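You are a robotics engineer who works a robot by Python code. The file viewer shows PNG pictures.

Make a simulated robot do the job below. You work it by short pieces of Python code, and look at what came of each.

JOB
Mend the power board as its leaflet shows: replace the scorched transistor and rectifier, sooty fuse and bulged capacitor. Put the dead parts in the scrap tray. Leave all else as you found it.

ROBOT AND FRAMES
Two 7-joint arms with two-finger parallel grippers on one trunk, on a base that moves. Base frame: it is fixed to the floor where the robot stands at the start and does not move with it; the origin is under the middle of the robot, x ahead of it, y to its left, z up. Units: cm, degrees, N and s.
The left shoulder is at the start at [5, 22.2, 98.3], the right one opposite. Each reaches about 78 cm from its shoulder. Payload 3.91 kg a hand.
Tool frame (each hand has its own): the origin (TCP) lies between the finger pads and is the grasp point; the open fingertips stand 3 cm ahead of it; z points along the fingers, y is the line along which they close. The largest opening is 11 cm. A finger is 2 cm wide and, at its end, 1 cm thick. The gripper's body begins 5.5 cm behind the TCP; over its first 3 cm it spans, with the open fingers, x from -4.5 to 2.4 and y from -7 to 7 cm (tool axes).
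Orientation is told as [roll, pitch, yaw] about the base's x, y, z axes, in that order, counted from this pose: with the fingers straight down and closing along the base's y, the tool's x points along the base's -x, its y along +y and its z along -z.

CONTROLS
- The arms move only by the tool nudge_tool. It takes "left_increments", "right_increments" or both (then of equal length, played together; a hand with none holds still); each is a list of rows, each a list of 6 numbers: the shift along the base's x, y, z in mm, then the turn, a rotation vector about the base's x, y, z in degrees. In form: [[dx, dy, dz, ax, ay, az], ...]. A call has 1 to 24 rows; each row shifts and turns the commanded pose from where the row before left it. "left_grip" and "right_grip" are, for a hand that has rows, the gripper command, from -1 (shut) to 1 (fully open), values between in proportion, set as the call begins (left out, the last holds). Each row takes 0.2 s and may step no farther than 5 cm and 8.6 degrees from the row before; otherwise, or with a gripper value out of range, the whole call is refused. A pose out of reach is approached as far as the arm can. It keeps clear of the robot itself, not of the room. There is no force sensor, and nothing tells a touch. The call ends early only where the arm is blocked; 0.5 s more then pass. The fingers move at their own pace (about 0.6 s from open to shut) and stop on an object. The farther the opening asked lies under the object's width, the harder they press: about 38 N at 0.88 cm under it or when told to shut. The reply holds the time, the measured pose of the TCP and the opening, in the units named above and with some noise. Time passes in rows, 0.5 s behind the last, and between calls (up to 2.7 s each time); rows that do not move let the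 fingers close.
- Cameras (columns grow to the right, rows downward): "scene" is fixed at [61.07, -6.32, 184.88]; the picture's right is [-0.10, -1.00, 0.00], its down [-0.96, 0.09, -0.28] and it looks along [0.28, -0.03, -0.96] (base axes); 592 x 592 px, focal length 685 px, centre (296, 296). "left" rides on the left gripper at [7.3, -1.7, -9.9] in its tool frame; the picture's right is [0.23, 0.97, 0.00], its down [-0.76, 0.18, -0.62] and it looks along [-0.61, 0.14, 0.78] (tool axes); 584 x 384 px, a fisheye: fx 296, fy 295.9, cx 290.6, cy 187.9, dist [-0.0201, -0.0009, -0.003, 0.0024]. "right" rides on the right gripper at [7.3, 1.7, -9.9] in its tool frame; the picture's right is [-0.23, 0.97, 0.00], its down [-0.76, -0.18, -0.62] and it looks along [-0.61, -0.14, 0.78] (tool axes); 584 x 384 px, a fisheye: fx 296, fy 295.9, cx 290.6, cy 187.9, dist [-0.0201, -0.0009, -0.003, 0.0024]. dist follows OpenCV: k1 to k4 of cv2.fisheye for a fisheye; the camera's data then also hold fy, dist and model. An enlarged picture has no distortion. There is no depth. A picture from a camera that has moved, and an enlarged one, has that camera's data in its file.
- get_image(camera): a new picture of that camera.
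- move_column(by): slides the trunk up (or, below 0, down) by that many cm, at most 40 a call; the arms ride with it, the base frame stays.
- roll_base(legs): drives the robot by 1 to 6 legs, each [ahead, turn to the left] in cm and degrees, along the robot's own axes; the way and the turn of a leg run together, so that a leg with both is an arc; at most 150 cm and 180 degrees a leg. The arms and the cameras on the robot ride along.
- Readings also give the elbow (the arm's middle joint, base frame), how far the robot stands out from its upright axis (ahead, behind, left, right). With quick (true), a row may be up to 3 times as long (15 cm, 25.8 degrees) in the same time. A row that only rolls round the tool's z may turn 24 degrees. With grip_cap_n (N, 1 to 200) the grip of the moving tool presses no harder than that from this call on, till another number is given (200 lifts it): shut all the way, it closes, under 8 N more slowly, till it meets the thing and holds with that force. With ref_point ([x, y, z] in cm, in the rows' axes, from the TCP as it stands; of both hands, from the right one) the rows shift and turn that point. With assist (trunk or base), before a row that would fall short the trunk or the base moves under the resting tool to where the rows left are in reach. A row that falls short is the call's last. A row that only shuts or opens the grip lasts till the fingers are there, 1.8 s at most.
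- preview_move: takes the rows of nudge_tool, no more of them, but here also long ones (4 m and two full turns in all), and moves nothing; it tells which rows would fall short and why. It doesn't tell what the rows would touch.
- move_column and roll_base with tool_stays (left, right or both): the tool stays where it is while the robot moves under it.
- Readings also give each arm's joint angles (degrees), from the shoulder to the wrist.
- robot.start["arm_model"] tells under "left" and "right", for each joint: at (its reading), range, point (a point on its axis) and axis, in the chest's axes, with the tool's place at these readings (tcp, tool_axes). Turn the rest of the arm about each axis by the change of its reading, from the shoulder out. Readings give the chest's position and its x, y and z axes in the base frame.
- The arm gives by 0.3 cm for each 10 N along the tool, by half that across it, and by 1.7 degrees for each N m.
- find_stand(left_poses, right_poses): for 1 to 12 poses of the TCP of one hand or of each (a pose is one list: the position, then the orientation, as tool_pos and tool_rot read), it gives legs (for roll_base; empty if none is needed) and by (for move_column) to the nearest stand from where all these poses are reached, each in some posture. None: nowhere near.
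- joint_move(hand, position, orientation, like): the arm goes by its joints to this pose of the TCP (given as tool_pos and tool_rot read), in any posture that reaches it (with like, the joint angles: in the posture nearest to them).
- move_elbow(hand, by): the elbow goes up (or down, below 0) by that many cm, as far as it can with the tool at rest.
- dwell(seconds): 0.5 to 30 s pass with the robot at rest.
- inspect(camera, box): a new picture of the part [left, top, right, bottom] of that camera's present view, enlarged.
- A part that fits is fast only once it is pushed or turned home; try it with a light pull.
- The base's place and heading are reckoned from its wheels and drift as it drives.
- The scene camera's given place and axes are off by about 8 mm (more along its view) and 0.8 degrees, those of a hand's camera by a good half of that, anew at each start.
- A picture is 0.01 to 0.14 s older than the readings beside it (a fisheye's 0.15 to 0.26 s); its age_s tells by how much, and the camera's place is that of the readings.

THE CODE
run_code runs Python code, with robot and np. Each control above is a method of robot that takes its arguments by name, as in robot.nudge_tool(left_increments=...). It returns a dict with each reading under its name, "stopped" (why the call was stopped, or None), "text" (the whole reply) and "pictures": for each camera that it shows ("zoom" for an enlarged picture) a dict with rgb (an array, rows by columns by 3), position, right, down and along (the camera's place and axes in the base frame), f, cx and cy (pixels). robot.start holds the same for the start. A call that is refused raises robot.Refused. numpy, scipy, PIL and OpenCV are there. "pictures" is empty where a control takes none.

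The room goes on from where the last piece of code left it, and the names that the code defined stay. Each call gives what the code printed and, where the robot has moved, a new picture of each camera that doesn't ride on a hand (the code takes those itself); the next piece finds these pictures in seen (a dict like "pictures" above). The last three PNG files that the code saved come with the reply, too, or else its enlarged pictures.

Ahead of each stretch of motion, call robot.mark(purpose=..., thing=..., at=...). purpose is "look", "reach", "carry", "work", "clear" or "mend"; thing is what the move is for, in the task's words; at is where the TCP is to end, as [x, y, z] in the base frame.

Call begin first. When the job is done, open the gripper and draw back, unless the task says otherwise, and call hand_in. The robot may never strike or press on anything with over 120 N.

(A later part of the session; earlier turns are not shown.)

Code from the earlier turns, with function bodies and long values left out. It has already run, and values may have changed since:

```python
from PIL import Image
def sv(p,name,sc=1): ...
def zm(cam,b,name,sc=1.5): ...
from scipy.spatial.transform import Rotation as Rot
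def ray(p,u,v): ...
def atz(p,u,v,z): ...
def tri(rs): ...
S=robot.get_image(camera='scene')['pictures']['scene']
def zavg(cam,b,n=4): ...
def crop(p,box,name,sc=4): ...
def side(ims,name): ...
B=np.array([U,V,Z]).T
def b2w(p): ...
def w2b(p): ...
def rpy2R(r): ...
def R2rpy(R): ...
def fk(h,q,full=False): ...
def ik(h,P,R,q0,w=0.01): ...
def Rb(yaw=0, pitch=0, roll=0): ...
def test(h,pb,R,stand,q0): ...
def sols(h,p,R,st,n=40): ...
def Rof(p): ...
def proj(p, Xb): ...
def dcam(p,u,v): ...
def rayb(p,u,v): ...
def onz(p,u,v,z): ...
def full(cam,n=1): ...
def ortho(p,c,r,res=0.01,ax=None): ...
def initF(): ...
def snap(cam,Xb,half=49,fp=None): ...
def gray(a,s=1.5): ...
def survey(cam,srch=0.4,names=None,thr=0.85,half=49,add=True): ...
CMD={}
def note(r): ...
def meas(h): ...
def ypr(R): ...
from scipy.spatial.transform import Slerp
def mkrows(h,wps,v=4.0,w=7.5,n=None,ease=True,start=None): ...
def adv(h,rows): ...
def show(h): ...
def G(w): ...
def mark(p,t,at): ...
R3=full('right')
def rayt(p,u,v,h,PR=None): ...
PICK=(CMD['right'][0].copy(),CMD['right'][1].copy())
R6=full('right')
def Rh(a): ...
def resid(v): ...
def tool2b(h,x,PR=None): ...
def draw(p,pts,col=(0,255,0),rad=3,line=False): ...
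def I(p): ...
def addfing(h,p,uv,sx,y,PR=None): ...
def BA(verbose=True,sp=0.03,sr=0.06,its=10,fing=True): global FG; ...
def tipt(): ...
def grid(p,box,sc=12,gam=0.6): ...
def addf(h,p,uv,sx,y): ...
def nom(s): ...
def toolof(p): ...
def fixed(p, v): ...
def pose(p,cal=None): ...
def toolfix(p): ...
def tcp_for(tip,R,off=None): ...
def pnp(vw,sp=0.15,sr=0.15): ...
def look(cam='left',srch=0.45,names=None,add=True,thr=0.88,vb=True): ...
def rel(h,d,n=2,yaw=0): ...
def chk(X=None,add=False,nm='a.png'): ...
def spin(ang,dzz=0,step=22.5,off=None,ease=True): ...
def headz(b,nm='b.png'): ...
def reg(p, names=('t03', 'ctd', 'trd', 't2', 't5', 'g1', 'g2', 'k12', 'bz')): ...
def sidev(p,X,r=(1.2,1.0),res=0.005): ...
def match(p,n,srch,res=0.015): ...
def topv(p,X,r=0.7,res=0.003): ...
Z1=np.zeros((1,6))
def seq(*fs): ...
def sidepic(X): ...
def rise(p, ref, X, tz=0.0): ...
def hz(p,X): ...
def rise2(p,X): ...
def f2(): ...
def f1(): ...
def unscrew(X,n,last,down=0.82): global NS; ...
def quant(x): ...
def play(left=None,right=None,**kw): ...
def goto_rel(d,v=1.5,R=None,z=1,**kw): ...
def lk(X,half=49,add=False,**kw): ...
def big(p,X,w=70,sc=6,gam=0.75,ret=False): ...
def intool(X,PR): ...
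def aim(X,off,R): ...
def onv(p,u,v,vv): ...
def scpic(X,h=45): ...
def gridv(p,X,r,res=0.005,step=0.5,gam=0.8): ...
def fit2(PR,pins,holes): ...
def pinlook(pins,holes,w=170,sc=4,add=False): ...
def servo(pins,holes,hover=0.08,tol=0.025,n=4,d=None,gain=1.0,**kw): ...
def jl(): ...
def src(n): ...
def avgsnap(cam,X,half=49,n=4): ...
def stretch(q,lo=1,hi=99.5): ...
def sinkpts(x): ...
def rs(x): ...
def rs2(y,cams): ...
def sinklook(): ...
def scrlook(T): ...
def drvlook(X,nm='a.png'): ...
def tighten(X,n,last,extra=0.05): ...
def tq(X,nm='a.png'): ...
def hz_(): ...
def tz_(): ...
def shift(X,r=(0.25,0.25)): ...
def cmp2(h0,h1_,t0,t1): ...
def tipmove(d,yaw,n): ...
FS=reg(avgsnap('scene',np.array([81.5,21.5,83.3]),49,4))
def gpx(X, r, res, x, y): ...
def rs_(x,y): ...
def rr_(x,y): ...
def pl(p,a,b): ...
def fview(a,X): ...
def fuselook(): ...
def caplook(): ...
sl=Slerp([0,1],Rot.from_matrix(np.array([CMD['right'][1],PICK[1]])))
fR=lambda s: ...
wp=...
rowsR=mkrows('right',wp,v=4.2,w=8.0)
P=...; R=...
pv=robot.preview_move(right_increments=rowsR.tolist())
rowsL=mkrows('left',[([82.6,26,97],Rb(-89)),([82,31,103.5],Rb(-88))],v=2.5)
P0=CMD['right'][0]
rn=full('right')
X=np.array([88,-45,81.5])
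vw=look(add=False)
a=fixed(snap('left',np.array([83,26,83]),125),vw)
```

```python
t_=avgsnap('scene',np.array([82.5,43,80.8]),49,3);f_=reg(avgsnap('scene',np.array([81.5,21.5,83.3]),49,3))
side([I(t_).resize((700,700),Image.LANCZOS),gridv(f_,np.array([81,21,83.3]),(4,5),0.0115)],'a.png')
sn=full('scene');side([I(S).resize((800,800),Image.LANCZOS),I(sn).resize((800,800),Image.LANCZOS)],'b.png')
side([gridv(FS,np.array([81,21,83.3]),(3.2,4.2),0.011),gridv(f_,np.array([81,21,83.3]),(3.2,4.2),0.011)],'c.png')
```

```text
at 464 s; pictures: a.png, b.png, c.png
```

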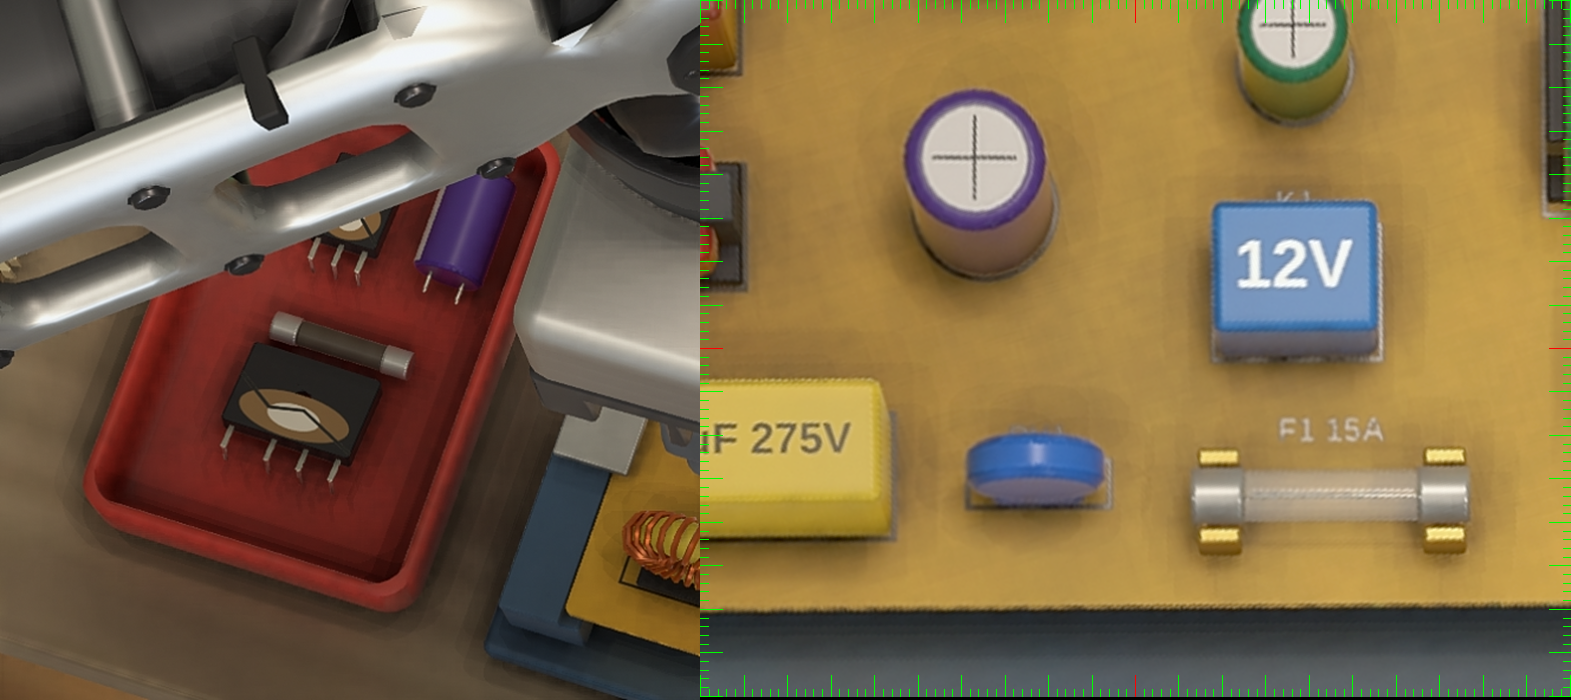

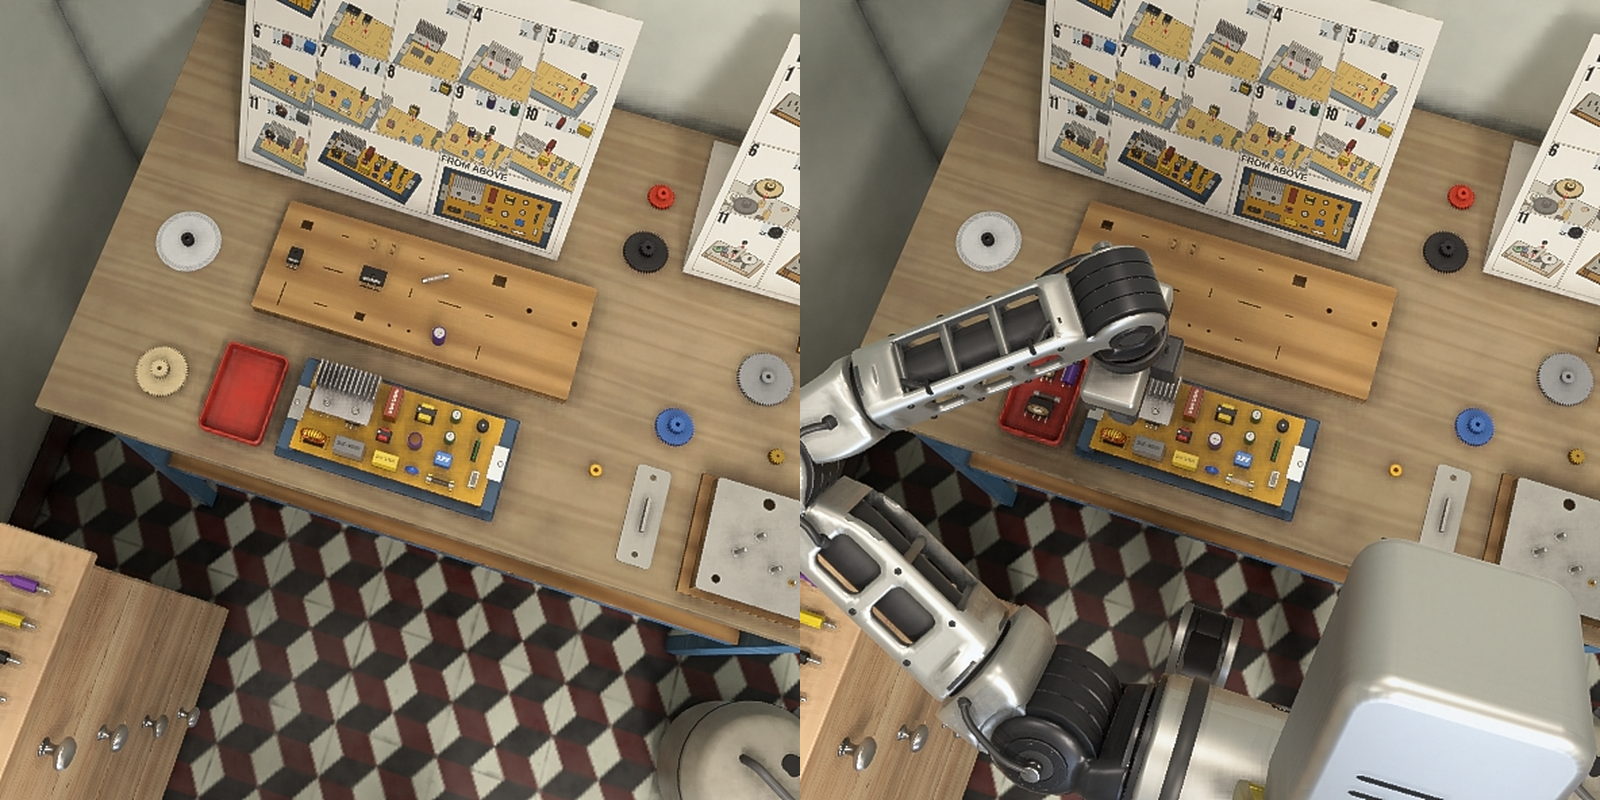

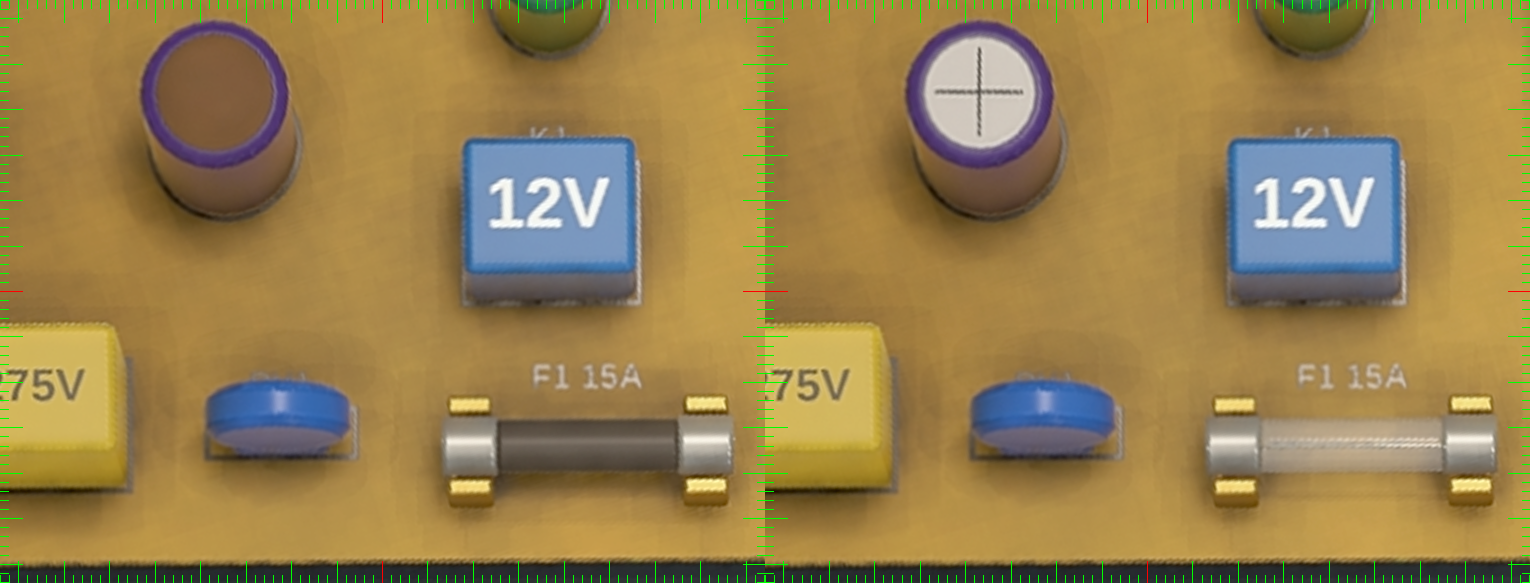

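Request:
hand_in()

```text
Handed in.
```

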